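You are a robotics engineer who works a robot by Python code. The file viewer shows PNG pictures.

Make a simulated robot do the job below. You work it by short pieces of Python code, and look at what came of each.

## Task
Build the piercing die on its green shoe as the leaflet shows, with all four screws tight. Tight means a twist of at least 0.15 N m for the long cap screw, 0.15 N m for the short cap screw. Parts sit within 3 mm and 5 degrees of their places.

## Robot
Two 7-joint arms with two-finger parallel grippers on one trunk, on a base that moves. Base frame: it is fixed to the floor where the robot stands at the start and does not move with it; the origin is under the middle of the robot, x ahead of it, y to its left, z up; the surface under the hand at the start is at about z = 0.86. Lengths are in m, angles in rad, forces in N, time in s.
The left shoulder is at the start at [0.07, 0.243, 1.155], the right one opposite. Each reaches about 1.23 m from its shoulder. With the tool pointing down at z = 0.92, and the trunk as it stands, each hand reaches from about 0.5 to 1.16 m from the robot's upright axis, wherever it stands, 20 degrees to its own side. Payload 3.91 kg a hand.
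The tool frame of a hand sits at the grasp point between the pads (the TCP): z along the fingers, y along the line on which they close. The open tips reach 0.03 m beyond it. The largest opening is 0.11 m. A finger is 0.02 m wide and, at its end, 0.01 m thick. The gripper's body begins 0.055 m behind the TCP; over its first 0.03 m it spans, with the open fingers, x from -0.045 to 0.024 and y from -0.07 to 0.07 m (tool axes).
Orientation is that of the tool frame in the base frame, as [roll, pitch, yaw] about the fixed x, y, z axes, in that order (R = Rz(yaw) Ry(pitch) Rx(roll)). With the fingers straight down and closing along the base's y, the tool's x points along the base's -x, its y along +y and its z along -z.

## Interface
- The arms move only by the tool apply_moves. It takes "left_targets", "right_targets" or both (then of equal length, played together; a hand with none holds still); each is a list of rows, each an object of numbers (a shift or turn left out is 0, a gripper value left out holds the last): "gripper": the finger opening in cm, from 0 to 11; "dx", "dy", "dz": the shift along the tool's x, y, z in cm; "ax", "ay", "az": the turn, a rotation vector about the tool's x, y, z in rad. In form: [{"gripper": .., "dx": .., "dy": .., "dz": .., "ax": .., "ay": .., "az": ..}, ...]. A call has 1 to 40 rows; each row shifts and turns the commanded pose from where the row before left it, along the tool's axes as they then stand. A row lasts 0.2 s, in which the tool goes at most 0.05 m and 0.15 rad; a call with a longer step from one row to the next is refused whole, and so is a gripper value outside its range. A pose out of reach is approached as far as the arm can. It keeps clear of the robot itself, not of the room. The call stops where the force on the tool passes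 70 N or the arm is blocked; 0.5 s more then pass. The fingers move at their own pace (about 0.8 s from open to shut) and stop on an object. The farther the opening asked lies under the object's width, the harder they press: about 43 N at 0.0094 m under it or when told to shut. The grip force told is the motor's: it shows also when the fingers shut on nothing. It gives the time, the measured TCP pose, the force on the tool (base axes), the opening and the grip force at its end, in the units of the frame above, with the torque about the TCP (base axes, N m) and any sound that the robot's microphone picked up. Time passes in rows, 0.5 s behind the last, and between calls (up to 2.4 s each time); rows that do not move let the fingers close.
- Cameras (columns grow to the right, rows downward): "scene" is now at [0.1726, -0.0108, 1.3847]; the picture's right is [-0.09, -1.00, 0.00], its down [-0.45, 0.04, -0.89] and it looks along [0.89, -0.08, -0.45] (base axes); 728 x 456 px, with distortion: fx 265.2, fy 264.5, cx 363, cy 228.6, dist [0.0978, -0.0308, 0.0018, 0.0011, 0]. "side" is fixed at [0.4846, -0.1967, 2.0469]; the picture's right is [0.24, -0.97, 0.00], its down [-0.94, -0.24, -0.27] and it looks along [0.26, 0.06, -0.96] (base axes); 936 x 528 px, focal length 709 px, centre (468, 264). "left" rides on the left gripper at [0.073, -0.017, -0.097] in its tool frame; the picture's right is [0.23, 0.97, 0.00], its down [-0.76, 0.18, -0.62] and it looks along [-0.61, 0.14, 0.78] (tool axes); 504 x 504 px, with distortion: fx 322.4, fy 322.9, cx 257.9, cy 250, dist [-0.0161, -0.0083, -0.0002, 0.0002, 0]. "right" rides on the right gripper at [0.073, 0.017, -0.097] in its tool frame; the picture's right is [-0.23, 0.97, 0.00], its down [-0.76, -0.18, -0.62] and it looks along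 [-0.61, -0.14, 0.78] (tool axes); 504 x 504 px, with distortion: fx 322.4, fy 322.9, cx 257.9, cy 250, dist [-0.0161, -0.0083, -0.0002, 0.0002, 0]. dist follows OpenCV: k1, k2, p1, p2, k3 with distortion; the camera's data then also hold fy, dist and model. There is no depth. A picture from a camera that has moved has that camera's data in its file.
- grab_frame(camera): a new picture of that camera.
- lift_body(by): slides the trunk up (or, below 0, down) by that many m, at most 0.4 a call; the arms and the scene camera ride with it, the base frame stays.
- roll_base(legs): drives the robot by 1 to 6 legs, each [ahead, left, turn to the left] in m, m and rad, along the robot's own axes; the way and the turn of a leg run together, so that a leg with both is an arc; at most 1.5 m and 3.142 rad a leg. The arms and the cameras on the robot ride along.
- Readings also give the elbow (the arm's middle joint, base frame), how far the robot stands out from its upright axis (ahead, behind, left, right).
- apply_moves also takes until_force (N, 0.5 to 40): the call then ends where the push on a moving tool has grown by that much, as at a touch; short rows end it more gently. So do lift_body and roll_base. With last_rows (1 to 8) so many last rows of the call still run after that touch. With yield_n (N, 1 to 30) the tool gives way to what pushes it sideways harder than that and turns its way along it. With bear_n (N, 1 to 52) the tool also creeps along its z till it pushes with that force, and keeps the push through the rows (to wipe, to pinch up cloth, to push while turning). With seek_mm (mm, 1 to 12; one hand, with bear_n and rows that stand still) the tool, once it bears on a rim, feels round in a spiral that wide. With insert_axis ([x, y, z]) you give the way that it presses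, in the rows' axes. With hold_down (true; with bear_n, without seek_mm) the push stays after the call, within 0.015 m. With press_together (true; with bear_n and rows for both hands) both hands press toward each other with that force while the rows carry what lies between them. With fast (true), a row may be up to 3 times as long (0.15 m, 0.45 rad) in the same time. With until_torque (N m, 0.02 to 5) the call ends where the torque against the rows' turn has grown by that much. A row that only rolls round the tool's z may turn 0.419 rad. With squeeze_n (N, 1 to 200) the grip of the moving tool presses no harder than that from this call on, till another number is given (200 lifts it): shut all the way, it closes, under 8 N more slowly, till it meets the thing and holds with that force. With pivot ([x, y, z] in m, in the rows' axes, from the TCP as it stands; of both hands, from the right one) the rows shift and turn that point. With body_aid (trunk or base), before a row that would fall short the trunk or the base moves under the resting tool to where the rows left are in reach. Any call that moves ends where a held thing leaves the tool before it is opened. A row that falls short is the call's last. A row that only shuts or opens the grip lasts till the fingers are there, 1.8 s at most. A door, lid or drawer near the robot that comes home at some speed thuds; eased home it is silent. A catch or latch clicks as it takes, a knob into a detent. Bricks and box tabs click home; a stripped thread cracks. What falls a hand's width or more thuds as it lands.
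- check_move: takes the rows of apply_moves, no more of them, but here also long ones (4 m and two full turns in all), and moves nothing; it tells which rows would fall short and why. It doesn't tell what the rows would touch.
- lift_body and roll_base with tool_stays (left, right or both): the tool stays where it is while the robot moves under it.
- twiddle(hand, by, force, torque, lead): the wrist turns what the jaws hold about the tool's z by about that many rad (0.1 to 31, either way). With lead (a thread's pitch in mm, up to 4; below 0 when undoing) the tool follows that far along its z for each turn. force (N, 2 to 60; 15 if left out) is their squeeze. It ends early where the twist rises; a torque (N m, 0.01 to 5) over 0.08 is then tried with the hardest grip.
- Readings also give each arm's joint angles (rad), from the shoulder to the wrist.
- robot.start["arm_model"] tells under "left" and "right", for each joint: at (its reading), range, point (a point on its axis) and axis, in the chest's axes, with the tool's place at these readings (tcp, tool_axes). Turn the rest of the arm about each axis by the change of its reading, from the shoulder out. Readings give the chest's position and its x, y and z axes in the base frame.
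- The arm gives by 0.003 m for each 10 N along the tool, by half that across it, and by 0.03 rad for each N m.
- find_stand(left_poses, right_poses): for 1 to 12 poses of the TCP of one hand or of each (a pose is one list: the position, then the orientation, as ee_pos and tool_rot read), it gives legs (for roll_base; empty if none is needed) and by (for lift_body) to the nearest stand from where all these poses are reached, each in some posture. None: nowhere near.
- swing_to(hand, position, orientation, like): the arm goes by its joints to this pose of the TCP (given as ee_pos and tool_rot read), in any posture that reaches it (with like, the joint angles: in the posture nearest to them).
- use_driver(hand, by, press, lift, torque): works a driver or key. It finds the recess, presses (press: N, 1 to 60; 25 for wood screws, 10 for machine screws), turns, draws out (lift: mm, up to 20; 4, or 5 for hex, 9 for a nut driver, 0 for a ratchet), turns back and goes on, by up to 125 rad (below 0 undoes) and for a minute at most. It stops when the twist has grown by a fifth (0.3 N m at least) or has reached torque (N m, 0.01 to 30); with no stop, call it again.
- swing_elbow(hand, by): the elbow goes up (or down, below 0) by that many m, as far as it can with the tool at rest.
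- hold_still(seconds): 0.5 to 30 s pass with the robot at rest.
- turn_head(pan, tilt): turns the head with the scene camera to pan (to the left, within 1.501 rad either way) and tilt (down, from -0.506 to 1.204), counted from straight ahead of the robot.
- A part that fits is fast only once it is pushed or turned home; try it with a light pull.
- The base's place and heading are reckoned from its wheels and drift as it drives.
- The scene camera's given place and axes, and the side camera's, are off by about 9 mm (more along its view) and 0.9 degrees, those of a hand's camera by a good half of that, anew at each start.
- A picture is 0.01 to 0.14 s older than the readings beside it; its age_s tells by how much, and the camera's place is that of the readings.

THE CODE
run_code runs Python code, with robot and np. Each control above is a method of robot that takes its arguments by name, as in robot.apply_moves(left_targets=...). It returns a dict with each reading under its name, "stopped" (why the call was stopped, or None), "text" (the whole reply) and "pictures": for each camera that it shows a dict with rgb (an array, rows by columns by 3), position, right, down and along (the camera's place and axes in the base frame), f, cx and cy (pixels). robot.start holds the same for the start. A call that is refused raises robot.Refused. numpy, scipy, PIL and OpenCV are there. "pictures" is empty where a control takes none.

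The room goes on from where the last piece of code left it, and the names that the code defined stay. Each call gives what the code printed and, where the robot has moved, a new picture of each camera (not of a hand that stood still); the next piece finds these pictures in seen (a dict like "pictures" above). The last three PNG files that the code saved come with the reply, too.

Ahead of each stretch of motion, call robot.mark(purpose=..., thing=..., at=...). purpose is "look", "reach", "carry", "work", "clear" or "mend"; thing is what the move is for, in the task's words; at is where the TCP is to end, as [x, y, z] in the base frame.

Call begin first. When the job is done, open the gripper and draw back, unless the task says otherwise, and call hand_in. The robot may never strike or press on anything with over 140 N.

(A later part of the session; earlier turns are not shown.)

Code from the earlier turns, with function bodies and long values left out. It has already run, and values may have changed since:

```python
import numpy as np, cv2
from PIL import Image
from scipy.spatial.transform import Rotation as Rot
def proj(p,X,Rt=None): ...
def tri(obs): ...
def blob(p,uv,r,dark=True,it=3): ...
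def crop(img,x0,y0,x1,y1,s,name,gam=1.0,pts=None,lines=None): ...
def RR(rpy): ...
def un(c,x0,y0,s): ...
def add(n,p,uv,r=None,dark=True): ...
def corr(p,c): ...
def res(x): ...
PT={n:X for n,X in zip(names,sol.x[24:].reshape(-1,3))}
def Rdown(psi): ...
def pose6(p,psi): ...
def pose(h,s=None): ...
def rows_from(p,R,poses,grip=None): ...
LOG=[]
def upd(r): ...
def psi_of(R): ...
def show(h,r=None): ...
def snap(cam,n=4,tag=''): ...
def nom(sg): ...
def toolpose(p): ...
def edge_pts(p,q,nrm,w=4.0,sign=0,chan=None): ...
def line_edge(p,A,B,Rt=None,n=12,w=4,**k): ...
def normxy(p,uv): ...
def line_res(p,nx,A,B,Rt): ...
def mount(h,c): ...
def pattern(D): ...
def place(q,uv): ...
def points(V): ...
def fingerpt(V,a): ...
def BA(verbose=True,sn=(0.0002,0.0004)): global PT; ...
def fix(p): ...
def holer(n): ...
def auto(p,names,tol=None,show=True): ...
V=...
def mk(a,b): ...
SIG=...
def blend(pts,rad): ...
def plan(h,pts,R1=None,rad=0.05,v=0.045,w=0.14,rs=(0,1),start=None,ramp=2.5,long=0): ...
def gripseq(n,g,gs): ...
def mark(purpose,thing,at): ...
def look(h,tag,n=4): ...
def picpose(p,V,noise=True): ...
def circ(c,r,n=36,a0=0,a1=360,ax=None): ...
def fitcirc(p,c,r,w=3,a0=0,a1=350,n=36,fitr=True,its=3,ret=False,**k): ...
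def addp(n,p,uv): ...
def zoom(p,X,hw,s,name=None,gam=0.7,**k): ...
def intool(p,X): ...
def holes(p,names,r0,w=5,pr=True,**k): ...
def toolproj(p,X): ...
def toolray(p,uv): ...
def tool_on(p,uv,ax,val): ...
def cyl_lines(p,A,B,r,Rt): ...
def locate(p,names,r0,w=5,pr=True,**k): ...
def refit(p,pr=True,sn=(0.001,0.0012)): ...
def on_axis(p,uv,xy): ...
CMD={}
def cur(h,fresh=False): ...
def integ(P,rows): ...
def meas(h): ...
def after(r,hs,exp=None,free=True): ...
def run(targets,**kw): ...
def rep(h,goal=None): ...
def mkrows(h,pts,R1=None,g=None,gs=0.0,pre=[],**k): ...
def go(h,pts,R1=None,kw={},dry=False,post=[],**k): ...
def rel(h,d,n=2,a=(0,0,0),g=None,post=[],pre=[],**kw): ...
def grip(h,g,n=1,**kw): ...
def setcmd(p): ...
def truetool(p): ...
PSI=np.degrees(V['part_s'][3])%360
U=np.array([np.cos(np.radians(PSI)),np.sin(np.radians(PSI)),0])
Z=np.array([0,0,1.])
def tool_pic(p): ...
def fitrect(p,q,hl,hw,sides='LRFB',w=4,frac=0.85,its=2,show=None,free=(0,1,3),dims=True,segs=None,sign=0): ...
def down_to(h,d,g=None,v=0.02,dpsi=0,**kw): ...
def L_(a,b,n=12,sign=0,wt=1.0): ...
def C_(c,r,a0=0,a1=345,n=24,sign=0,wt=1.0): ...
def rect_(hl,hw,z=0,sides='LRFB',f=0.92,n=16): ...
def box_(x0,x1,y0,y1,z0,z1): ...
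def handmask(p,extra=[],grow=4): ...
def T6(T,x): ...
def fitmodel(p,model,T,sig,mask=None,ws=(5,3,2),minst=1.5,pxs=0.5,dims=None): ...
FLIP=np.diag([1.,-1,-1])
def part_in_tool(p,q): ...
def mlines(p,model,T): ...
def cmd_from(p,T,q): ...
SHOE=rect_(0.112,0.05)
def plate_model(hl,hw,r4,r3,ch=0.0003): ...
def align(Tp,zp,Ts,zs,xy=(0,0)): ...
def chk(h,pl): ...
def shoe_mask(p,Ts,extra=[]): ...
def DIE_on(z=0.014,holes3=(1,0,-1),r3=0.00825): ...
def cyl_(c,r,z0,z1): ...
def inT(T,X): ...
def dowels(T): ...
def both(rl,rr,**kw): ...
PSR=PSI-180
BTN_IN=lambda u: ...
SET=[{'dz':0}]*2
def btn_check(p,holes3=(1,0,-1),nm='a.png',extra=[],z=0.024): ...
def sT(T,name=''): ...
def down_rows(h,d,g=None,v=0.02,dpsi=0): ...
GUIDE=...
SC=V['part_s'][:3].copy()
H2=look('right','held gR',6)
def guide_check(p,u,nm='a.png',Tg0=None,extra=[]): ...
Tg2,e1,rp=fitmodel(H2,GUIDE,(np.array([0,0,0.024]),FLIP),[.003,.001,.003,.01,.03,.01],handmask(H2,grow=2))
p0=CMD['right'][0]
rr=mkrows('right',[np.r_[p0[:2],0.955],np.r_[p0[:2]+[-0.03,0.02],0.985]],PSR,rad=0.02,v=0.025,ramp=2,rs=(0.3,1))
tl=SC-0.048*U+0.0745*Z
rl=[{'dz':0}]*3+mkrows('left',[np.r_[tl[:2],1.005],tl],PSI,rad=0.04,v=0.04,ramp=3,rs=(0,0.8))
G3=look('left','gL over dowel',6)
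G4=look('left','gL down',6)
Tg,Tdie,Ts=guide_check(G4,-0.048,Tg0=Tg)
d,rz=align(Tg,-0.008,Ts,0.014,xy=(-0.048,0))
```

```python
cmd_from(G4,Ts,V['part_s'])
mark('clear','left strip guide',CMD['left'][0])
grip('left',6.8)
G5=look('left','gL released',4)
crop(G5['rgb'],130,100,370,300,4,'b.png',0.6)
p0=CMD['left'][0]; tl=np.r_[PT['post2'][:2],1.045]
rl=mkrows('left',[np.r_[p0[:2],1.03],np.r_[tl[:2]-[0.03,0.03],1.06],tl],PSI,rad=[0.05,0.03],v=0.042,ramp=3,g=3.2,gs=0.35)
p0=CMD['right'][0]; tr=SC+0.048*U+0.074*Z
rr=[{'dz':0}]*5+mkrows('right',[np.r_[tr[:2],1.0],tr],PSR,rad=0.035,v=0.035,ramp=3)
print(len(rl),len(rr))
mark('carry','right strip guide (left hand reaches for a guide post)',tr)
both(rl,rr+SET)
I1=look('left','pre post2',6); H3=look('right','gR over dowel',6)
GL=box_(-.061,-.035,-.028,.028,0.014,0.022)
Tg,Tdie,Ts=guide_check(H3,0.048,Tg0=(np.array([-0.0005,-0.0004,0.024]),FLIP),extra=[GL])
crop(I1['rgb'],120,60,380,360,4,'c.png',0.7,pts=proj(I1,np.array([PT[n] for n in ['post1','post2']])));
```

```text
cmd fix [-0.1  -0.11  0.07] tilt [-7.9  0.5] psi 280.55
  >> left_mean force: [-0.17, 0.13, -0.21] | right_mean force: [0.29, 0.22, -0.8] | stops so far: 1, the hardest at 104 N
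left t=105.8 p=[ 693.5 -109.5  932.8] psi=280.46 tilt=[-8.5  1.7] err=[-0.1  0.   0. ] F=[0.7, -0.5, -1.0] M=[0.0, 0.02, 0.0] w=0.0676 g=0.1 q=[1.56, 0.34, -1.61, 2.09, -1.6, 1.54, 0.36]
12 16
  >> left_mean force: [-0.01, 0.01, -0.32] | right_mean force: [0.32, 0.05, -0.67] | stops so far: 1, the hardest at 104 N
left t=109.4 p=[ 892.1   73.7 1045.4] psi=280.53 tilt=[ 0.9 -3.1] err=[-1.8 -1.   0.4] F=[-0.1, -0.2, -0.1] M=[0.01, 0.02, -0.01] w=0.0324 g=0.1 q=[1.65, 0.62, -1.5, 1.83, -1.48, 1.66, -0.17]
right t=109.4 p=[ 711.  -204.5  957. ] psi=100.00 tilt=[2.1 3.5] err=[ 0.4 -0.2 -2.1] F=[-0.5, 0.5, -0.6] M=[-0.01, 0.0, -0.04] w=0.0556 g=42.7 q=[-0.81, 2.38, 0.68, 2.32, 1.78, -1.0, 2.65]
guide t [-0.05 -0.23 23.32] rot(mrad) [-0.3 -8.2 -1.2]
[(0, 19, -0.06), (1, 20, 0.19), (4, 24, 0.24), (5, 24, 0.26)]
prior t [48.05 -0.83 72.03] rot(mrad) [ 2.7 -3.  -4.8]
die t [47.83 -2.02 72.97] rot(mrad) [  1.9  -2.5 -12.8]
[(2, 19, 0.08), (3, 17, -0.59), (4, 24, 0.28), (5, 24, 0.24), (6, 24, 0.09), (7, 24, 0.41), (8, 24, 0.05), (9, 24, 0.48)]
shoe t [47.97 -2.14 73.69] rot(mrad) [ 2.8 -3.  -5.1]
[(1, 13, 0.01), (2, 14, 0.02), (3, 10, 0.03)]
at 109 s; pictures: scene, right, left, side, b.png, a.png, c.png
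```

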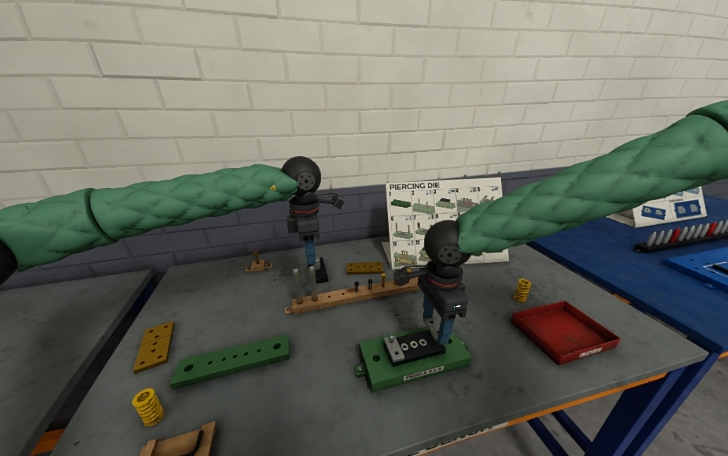

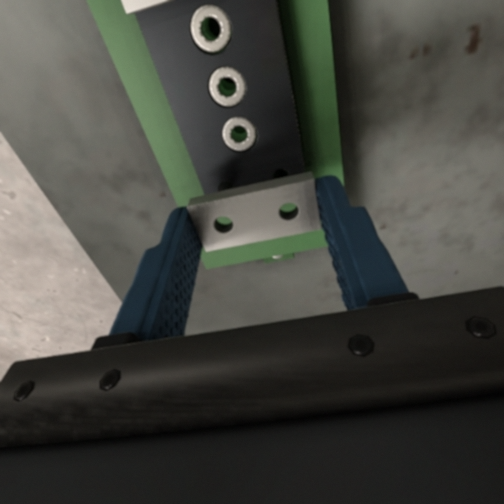

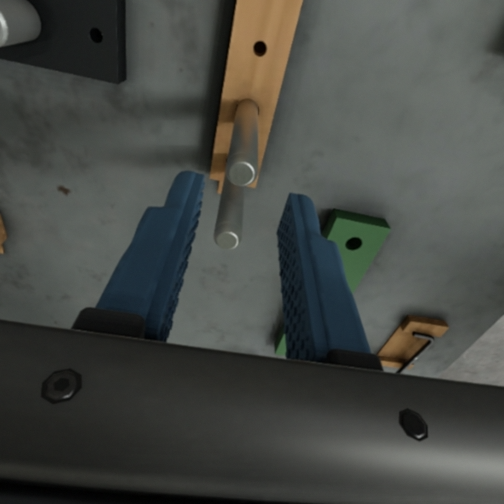

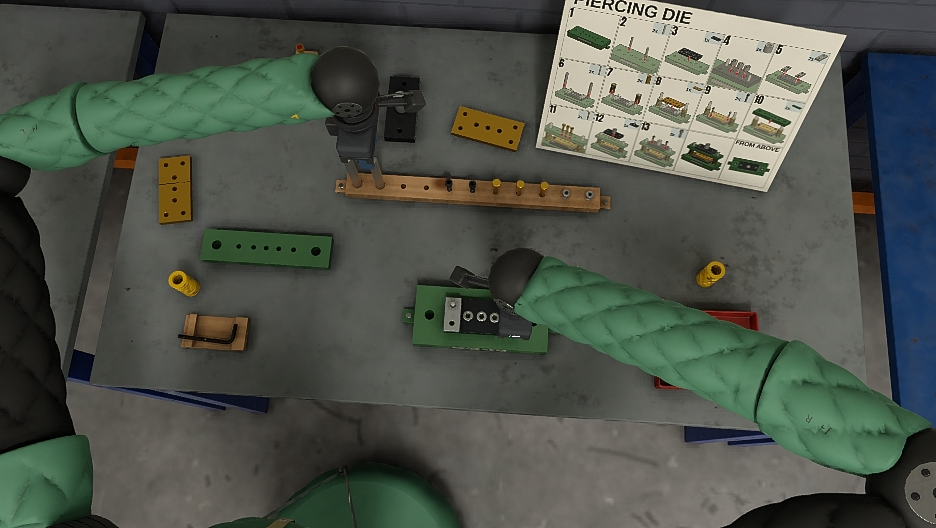

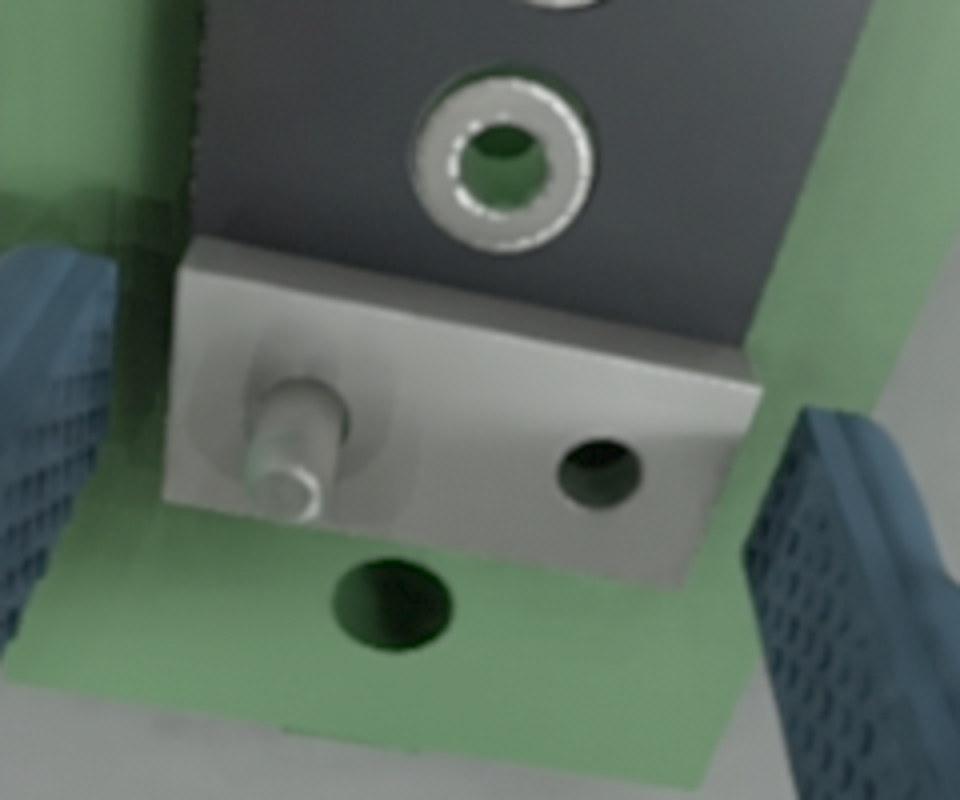

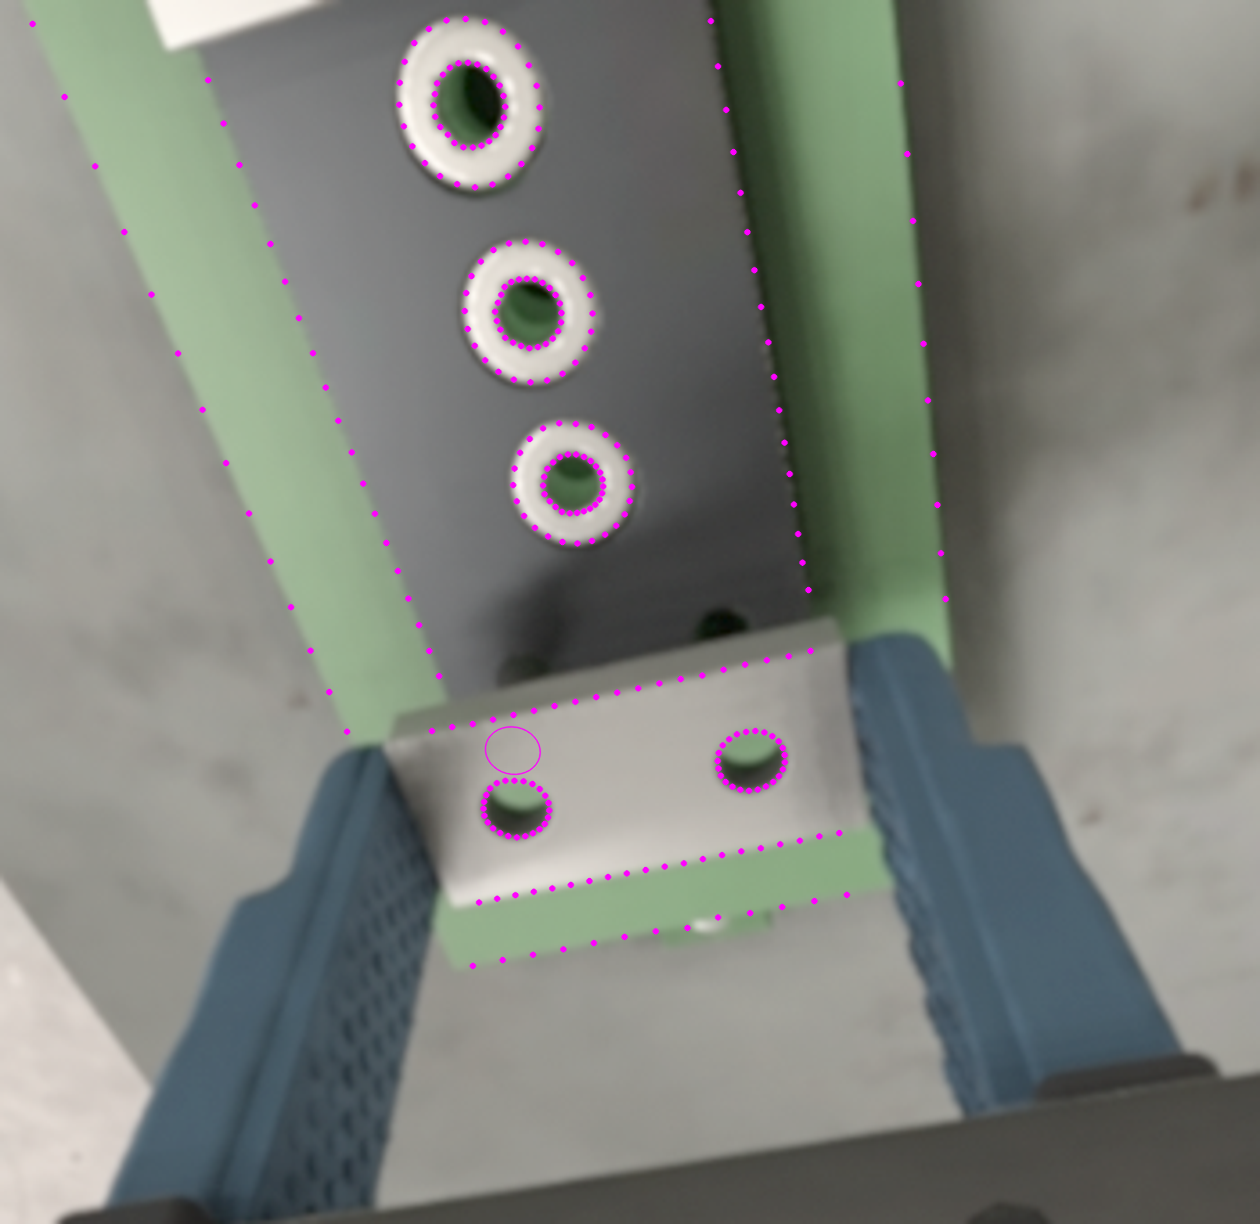

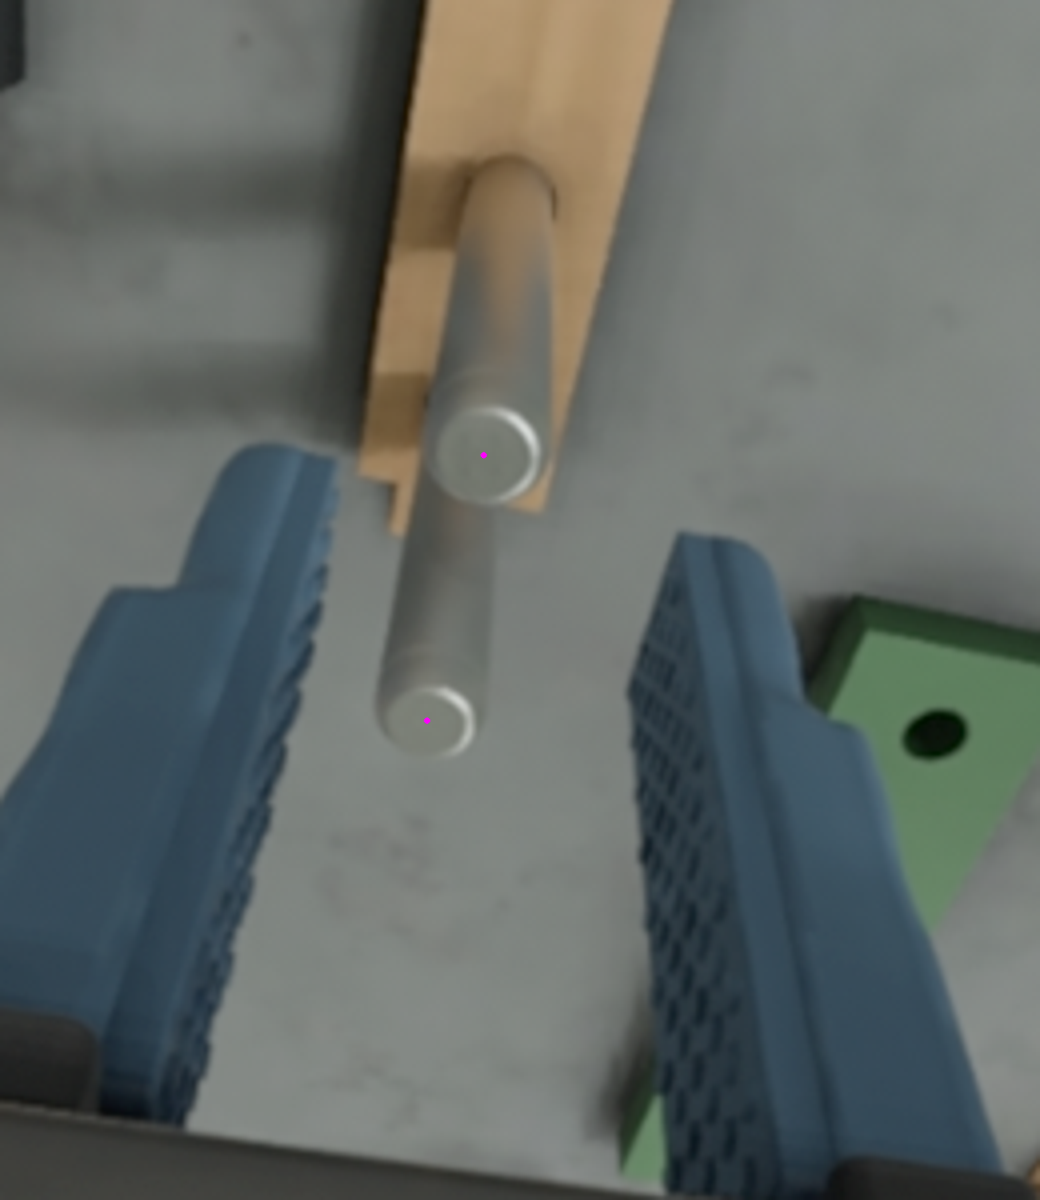

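```python
def align(Tp,zp,Ts,zs,xy=(0,0)):
    a=Tp[0]+Tp[1]@[0,0,zp]; b=Ts[0]+Ts[1]@[xy[0],xy[1],zs]; Rs=Ts[1]
    if Rs[:,0]@Tp[1][:,0]<0: Rs=Rs@np.diag([-1.,-1,1])
    rz=Rot.from_matrix(Rs@Tp[1].T).as_rotvec(); print('shift',np.round((b-a)*1000,2),'turn',np.round(rz*1000,1)); return b-a,rz
cmd_from(H3,Ts,V['part_s'])
d,rz=align(Tg,-0.008,Ts,0.035,xy=(0.048,0))
mark('carry','right strip guide',SC+0.048*U+0.047*Z)
r=rel('right',[0,0,0.029],7,pre=[dict(dx=d[0]*100,dy=d[1]*100,dz=0.2,az=rz[2]*0.8),dict(dz=0.05)],until_force=5)
H4=look('right','gR down',6)
Tg,Tdie,Ts=guide_check(H4,0.048,Tg0=Tg,extra=[GL]); d,rz=align(Tg,-0.008,Ts,0.014,xy=(0.048,0))
```

```text
cmd fix [1.49 0.18 0.4 ] tilt [2.2 3.4] psi 99.98
shift [ 0.19 -1.57  7.23] turn [ 3.1  5.2 -3.9]
  >> stops so far: 1, the hardest at 104 N | stopped in row 9 (right hand): the force on the tool changed by as much as was asked; the commanded pose now lies on the row's line, as far along as the tool got
right t=112.0 p=[ 710.9 -203.8  930.3] psi=100.55 tilt=[0.9 4.5] err=[0.2 0.4 3.1] F=[-0.5, -0.5, -0.2] M=[0.01, -0.03, 0.01] w=0.0556 g=43.1 q=[-0.86, 2.39, 0.66, 2.31, 1.73, -0.97, 2.67]
guide t [ 0.5  -0.08 22.44] rot(mrad) [  0.4 -13.4  -2.8]
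[(0, 19, -0.11), (1, 20, 0.05), (4, 22, -0.3), (5, 24, 0.79)]
prior t [47.4  -0.27 45.32] rot(mrad) [ 1.7 -4.3  4.8]
die t [47.41 -1.02 45.52] rot(mrad) [ 1.  -3.1  1.1]
[(2, 16, 0.04), (3, 14, -1.0), (4, 24, 0.42), (5, 24, 0.25), (6, 24, 0.2), (7, 24, 0.31), (8, 24, 0.07), (9, 24, 0.34)]
shoe t [47.26 -0.96 45.97] rot(mrad) [ 1.7 -3.   4.4]
[(1, 14, 0.01), (2, 12, -0.03), (3, 11, -0.02), (4, 24, 0.43)]
shift [-1.09 -1.05  1.39] turn [ 1.4 10.4  7.2]
at 112 s; pictures: scene, right, side, a.png
```

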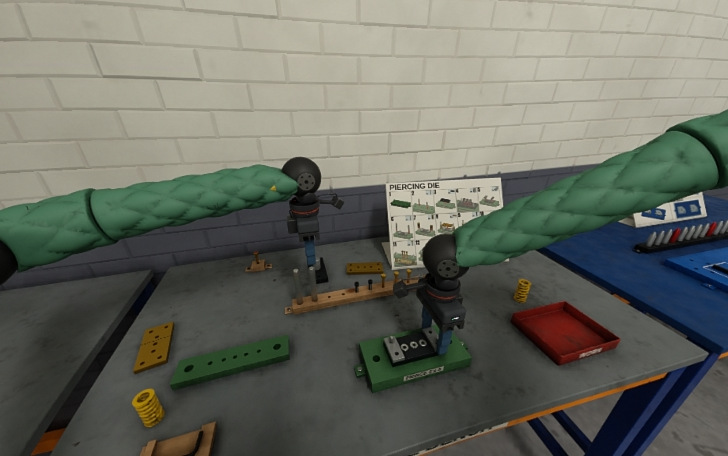

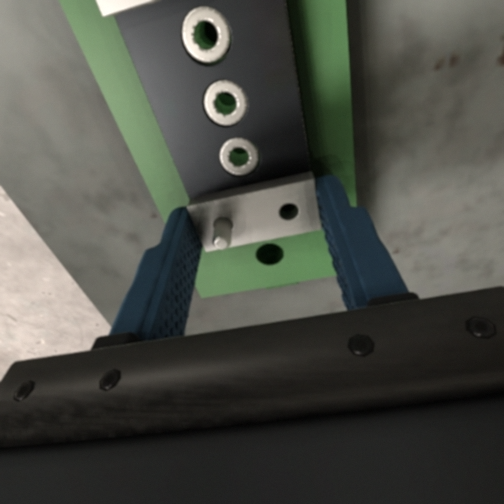

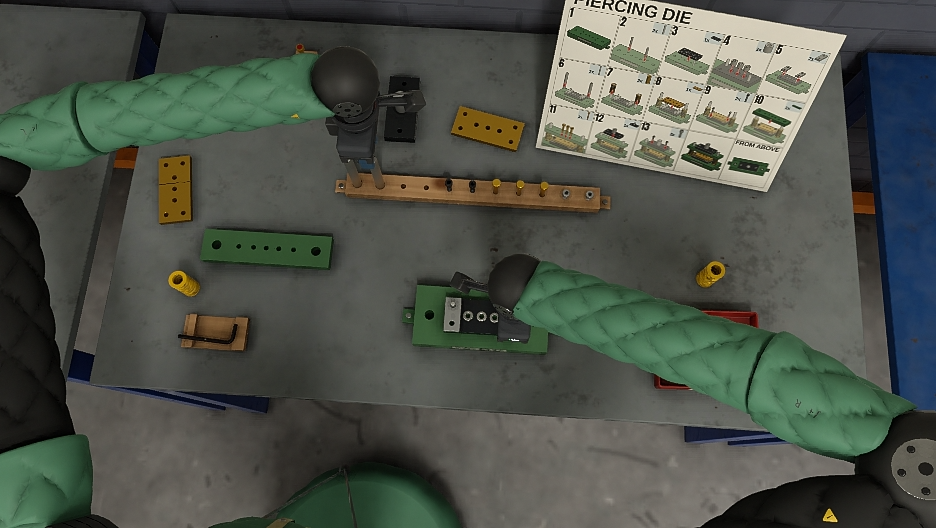

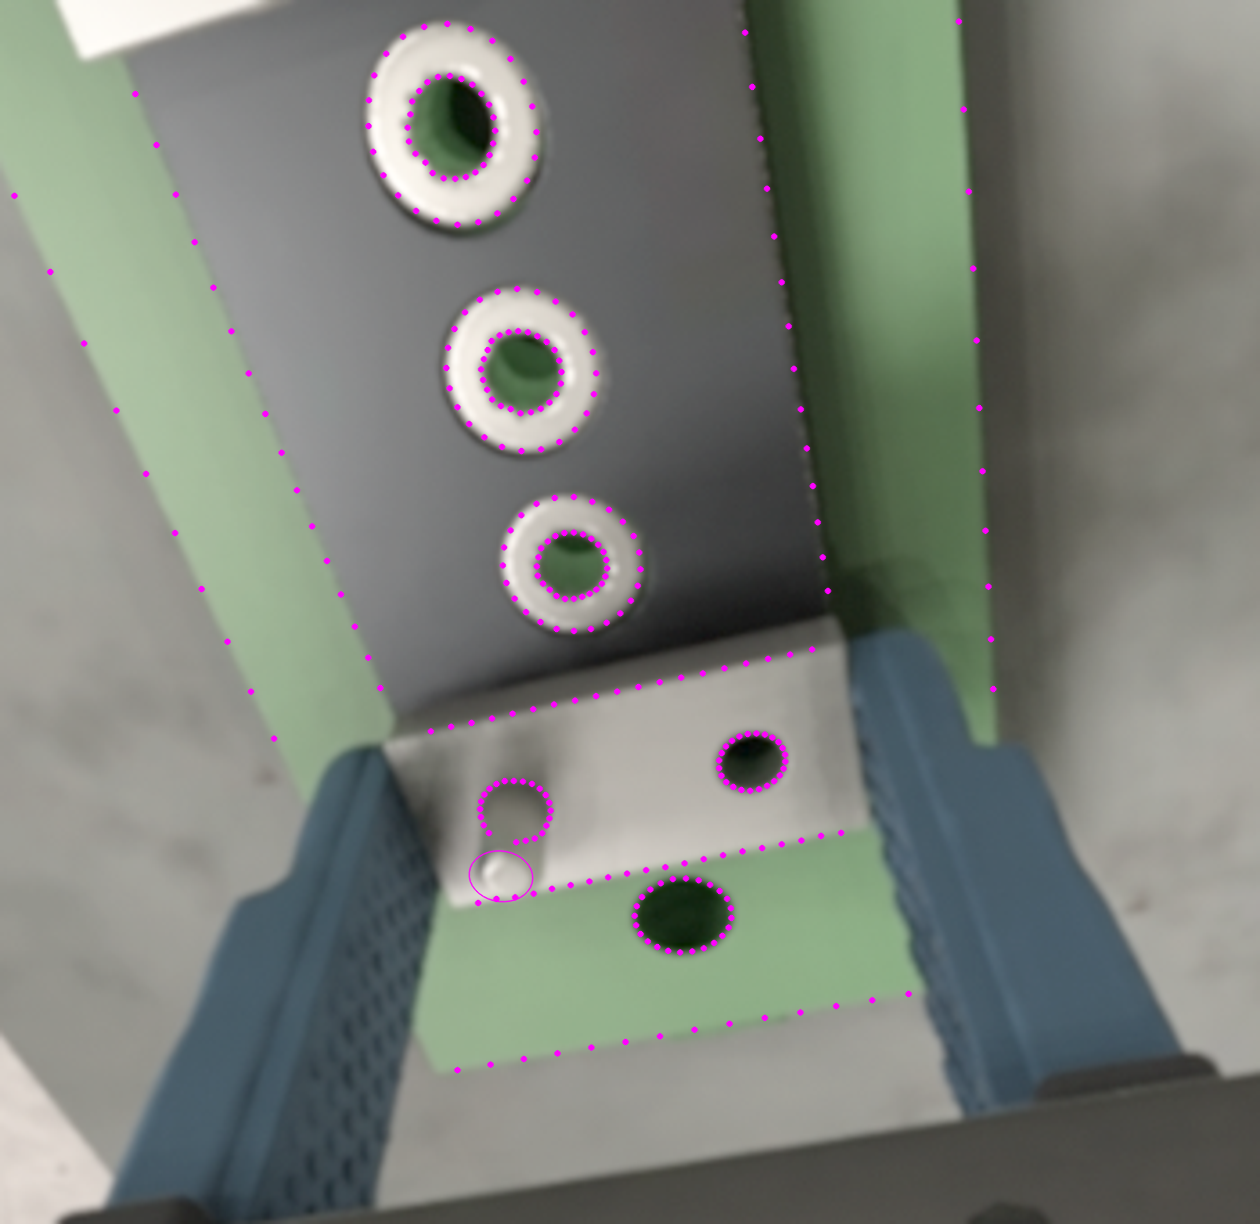

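```python
cmd_from(H4,Ts,V['part_s'])
mark('clear','right strip guide',CMD['right'][0])
run({'right':[{'dy':-0.055,'az':0.004},{'dz':0},{'gripper':6.8}]})
H5=look('right','gR released',4)
crop(H5['rgb'],130,100,370,300,4,'b.png',0.8)
for n in('post2','post1'):
    c,r,e=fitcirc(I1,PT[n],0.0062,w=2.5); print(n,c-PT[n],r,e); addp(n,I1,proj(I1,c)[0]); SIG[n]=0.4
holes(I1,['kF'],0.0042,w=3,sign=1); holes(I1,['tPR'],0.008,w=4,sign=1)
BA(0,sn=(0.001,0.0012)); refit(I1); setcmd(I1); print(PT['post1'],PT['post2'],V['part_s'])
d=intool(I1,PT['post2']); print(d)
p0=CMD['right'][0]; tr=np.r_[PT['sprR'][:2],0.985]
rr=mkrows('right',[np.r_[p0[:2],0.99],np.r_[tr[:2]+[-0.02,0.04],1.01],tr],PSR,rad=[0.04,0.03],v=0.042,ramp=3,g=4.8,gs=0.4)
rl=[{'dz':0}]*5+down_rows('left',[d[0],d[1],d[2]+0.002],v=0.016)
print(len(rl),len(rr))
mark('reach','guide post (right hand goes to its spring)',PT['post2']-0.002*Z)
both(rl+SET,rr)
I2=look('left','at post2',6); J1=look('right','pre sprR',6)
crop(I2['rgb'],150,60,350,360,4,'a.png',0.7,pts=toolproj(I2,[[0,0,-0.002],[0,0,0.1]]));
crop(J1['rgb'],150,60,370,300,4,'c.png',0.9,pts=proj(J1,PT['sprR']));
```

```text
cmd fix [0.82 0.74 0.72] tilt [1.2 3.3] psi 100.52
  >> left_mean force: [0.19, -0.18, 0.11] | right_mean force: [0.21, 0.01, -0.48] | stops so far: 1, the hardest at 104 N
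right t=113.0 p=[ 709.9 -204.7  930.3] psi=100.10 tilt=[-0.8  5.7] err=[-1.  -1.1 -0.7] F=[0.5, 0.4, -0.7] M=[0.01, 0.02, 0.02] w=0.0676 g=0.1 q=[-0.86, 2.39, 0.66, 2.32, 1.73, -0.97, 2.68]
post2 [-0.0004  0.      0.    ] 0.006429103437185975 0.1857417599701175
post1 [-0.0006 -0.0002  0.    ] 0.00603733693119672 0.31732117571088747
kF off [ 1.01 -0.46  0.  ] dia 8.35 rms 0.13
tPR off [ 0.53 -1.18  0.  ] dia 15.72 rms 0.08
pic 55 shift [-0.14  0.55 -0.55  0.28  0.89 -0.63] res {'tPR': [-0.0, 0.1], 'kF': [0.1, -0.0], 'post1': [-0.3, 0.0], 'post2': [0.0, -0.1]}
cmd fix [-1.24  0.   -0.3 ]
[0.8859 0.115  0.9852] [0.8935 0.0747 0.9861] [ 0.7019 -0.1571  0.8852 -1.3915]
[-0.0003 -0.0016  0.0587]
11 13
  >> stops so far: 1, the hardest at 104 N
left t=116.0 p=[892.9  75.1 983.4] psi=280.47 tilt=[-0.8 -1.8] err=[-0.5  0.3 -0.7] F=[0.0, 0.1, 0.4] M=[0.01, 0.03, -0.01] w=0.0324 g=0.1 q=[1.58, 0.63, -1.54, 1.84, -1.56, 1.6, -0.18]
right t=116.0 p=[ 867.1 -517.   984.9] psi=100.15 tilt=[-3.7  2. ] err=[-1.5 -2.2 -0.1] F=[0.4, 0.2, -0.2] M=[-0.02, 0.0, -0.01] w=0.0475 g=0.0 q=[-0.74, 2.06, 0.54, 1.82, 1.86, -1.24, 1.89]
at 116 s; pictures: scene, right, left, side, b.png, a.png, c.png
```

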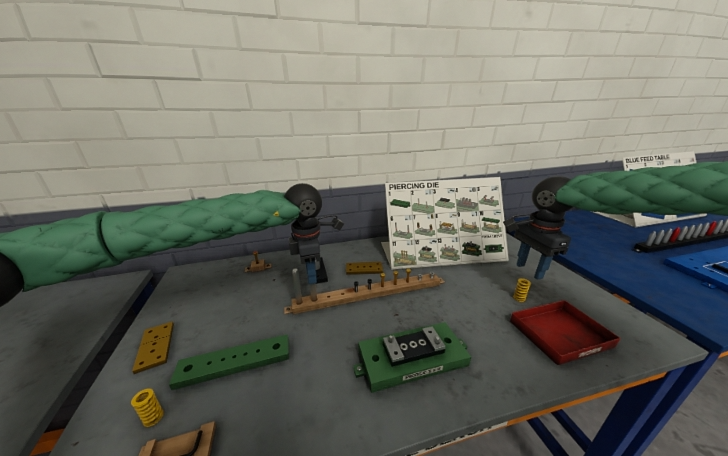

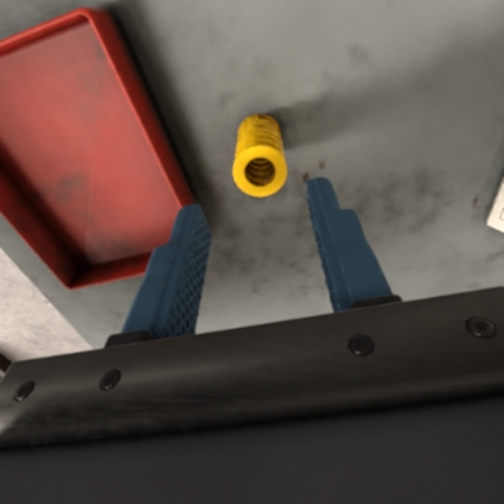

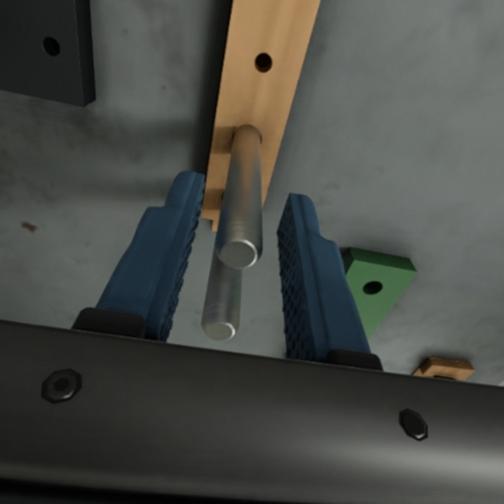

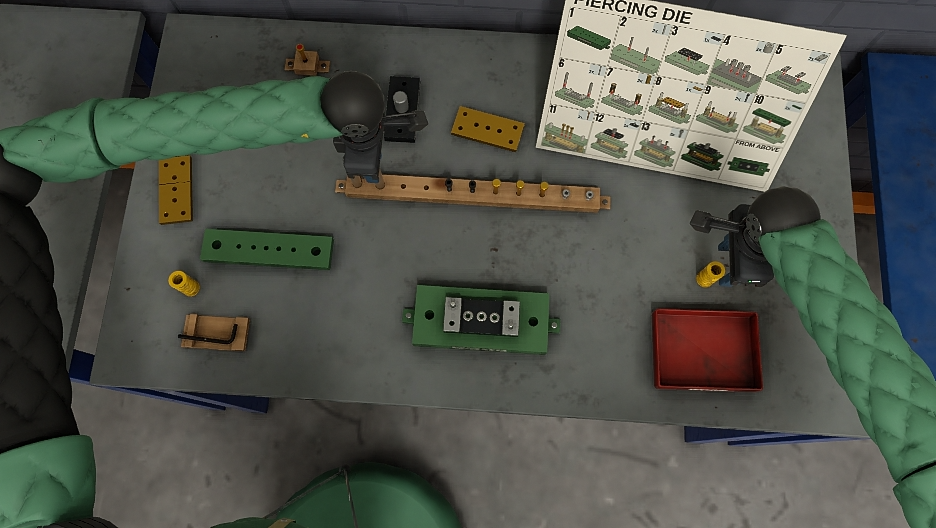

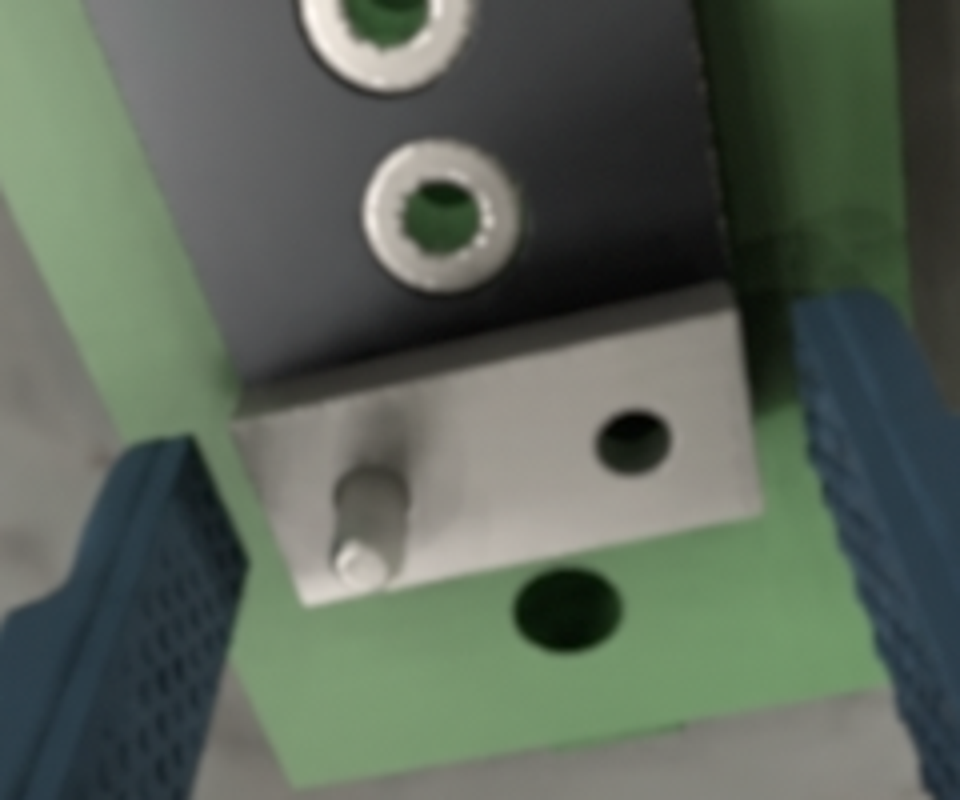

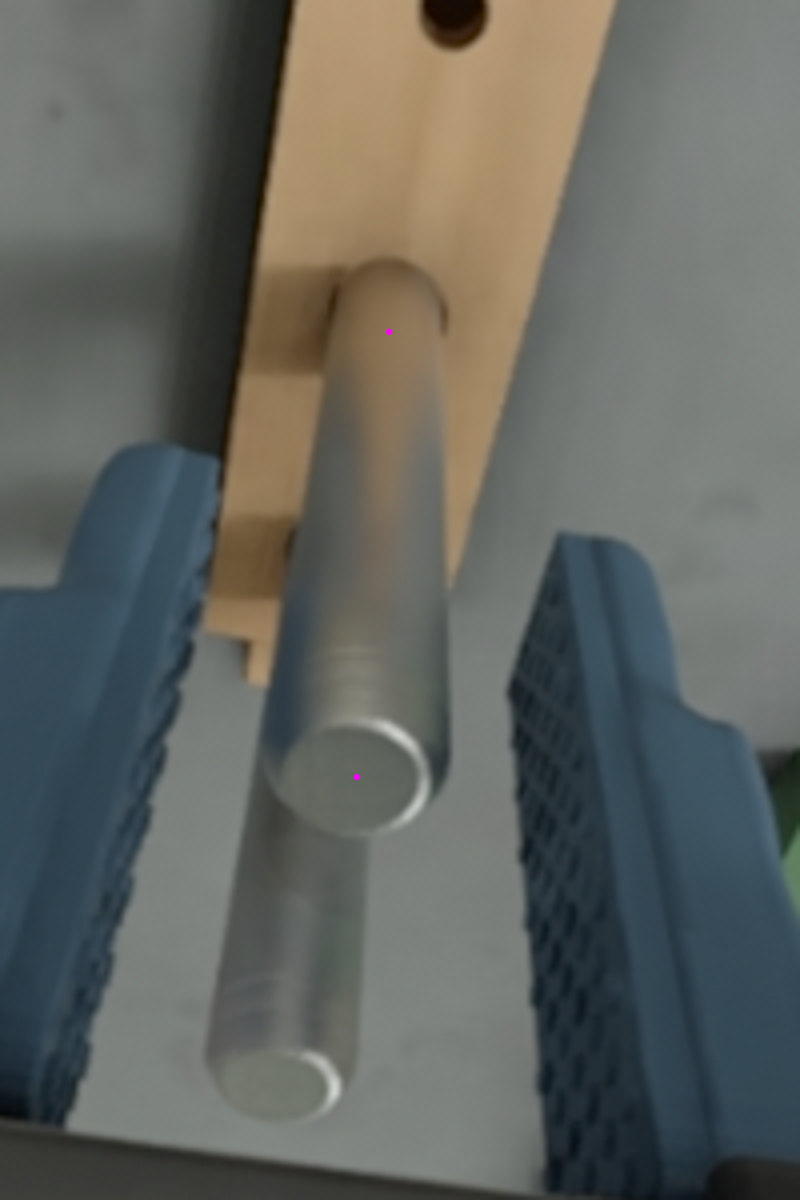

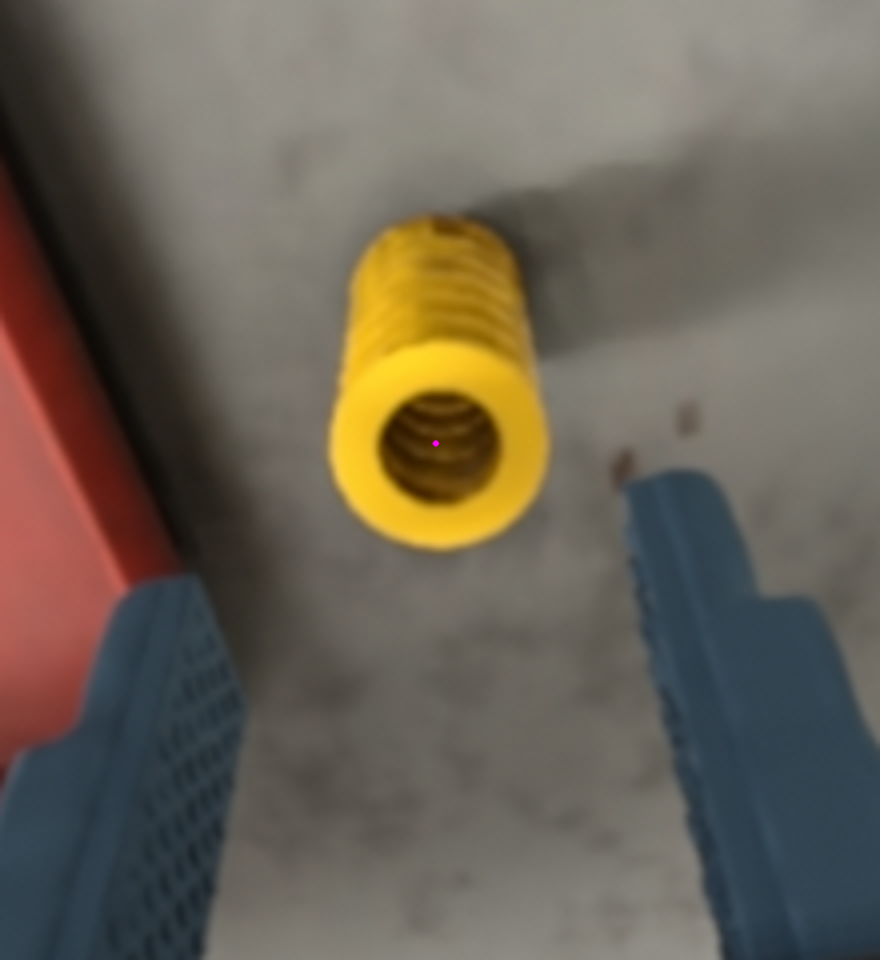

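```python
mark('reach','guide post',CMD['left'][0])
grip('left',0)
I3=look('left','held post2',4)
p0=CMD['left'][0]; tg=PT['sPR']+(0.1235+0.008)*Z
mark('carry','guide post',tg)
go('left',[np.r_[p0[:2],1.065],np.r_[tg[:2],1.07],tg],PSI,rad=[0.035,0.03],v=0.042,ramp=3,post=SET)
I4=look('left','post over PR',6)
STACK=box_(-.062,.062,-.028,.028,0,0.022)
def post_check(p,u,nm='a.png',ztop=-0.002,Lp=0.1255,extra=[]):
    tp=tool_pic(p)
    top,r,e=fitcirc(tp,[0,0,ztop],0.0063,w=3); print('top',np.round(top*1000,2),round(r*2000,2),round(e,2))
    tip,r,e,ep=fitcirc(tp,[0,0,ztop+Lp-0.001],0.0075,w=4,a0=-80,a1=80,fitr=False,n=16,ret=True); print('tip',np.round(tip*1000,2),round(e,2))
    T0=part_in_tool(p,V['part_s']); occ=[cyl_((0,0),0.0078,ztop,ztop+Lp),inT(T0,STACK)]+dowels(T0)+[inT(T0,e) for e in extra]
    Ts,e3,rp=fitmodel(p,SHOE+[C_((u,0,0),0.0079,n=48)],T0,[.002,.002,.002,.002,.002,.002],handmask(p,occ,2),ws=(6,4,2.5,2)); sT(T0,'prior'); sT(Ts,'shoe'); print(rp)
    h=inT(Ts,np.array([u,0,0])); print('hole',np.round(h*1000,2),'hole-tip',np.round((h-tip)*1000,2))
    a=crop(p['rgb'],100,0,400,340,3,None,0.7,pts=e3); b=crop(p['rgb'],220,95,280,197,10,None,0.7,pts=ep,lines=[toolproj(p,inT(Ts,circ([u,0,0],0.0079)))])
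    Image.fromarray(np.hstack([a,b])).save(nm); return tip,h,Ts
tip,h,Ts=post_check(I4,0.087)
```

```text
>> left_mean force: [0.06, -0.23, -0.17] | right_mean force: [0.06, 0.11, 0.12] | stops so far: 1, the hardest at 104 N
left t=116.8 p=[893.   75.4 983. ] psi=280.48 tilt=[-1.7 -1. ] err=[-0.2  0.5 -0.9] F=[-0.3, 0.2, -0.2] M=[0.0, 0.0, -0.03] w=0.0153 g=43.7 q=[1.58, 0.63, -1.54, 1.84, -1.56, 1.6, -0.18]
  >> left_mean force: [0.24, -0.25, -2.01] | right_mean force: [-0.93, 0.14, 0.11] | stops so far: 1, the hardest at 104 N
left t=120.3 p=[ 717.4 -244.  1018. ] psi=280.44 tilt=[-2. -1.] err=[-0.1 -1.3  1.3] F=[0.6, 0.2, -1.5] M=[0.02, 0.01, 0.01] w=0.0153 g=42.6 q=[1.65, 0.1, -1.53, 1.84, -1.49, 1.59, 0.35]
top [-0.79  0.28 -2.  ] 12.05 0.14
tip [  1.48  -0.86 122.5 ] 0.15
prior t [-88.36  -0.87 132.75] rot(mrad) [ 2.1 -0.6  2.9]
shoe t [-88.55  -1.17 132.  ] rot(mrad) [2.2 0.8 2.9]
[(0, 8, 0.1), (1, 16, 0.01), (2, 8, -0.07), (3, 12, -0.05), (4, 2, -0.01)]
hole [ -1.55  -0.92 131.93] hole-tip [-3.03 -0.06  9.43]
at 120 s; pictures: scene, left, side, a.png
```

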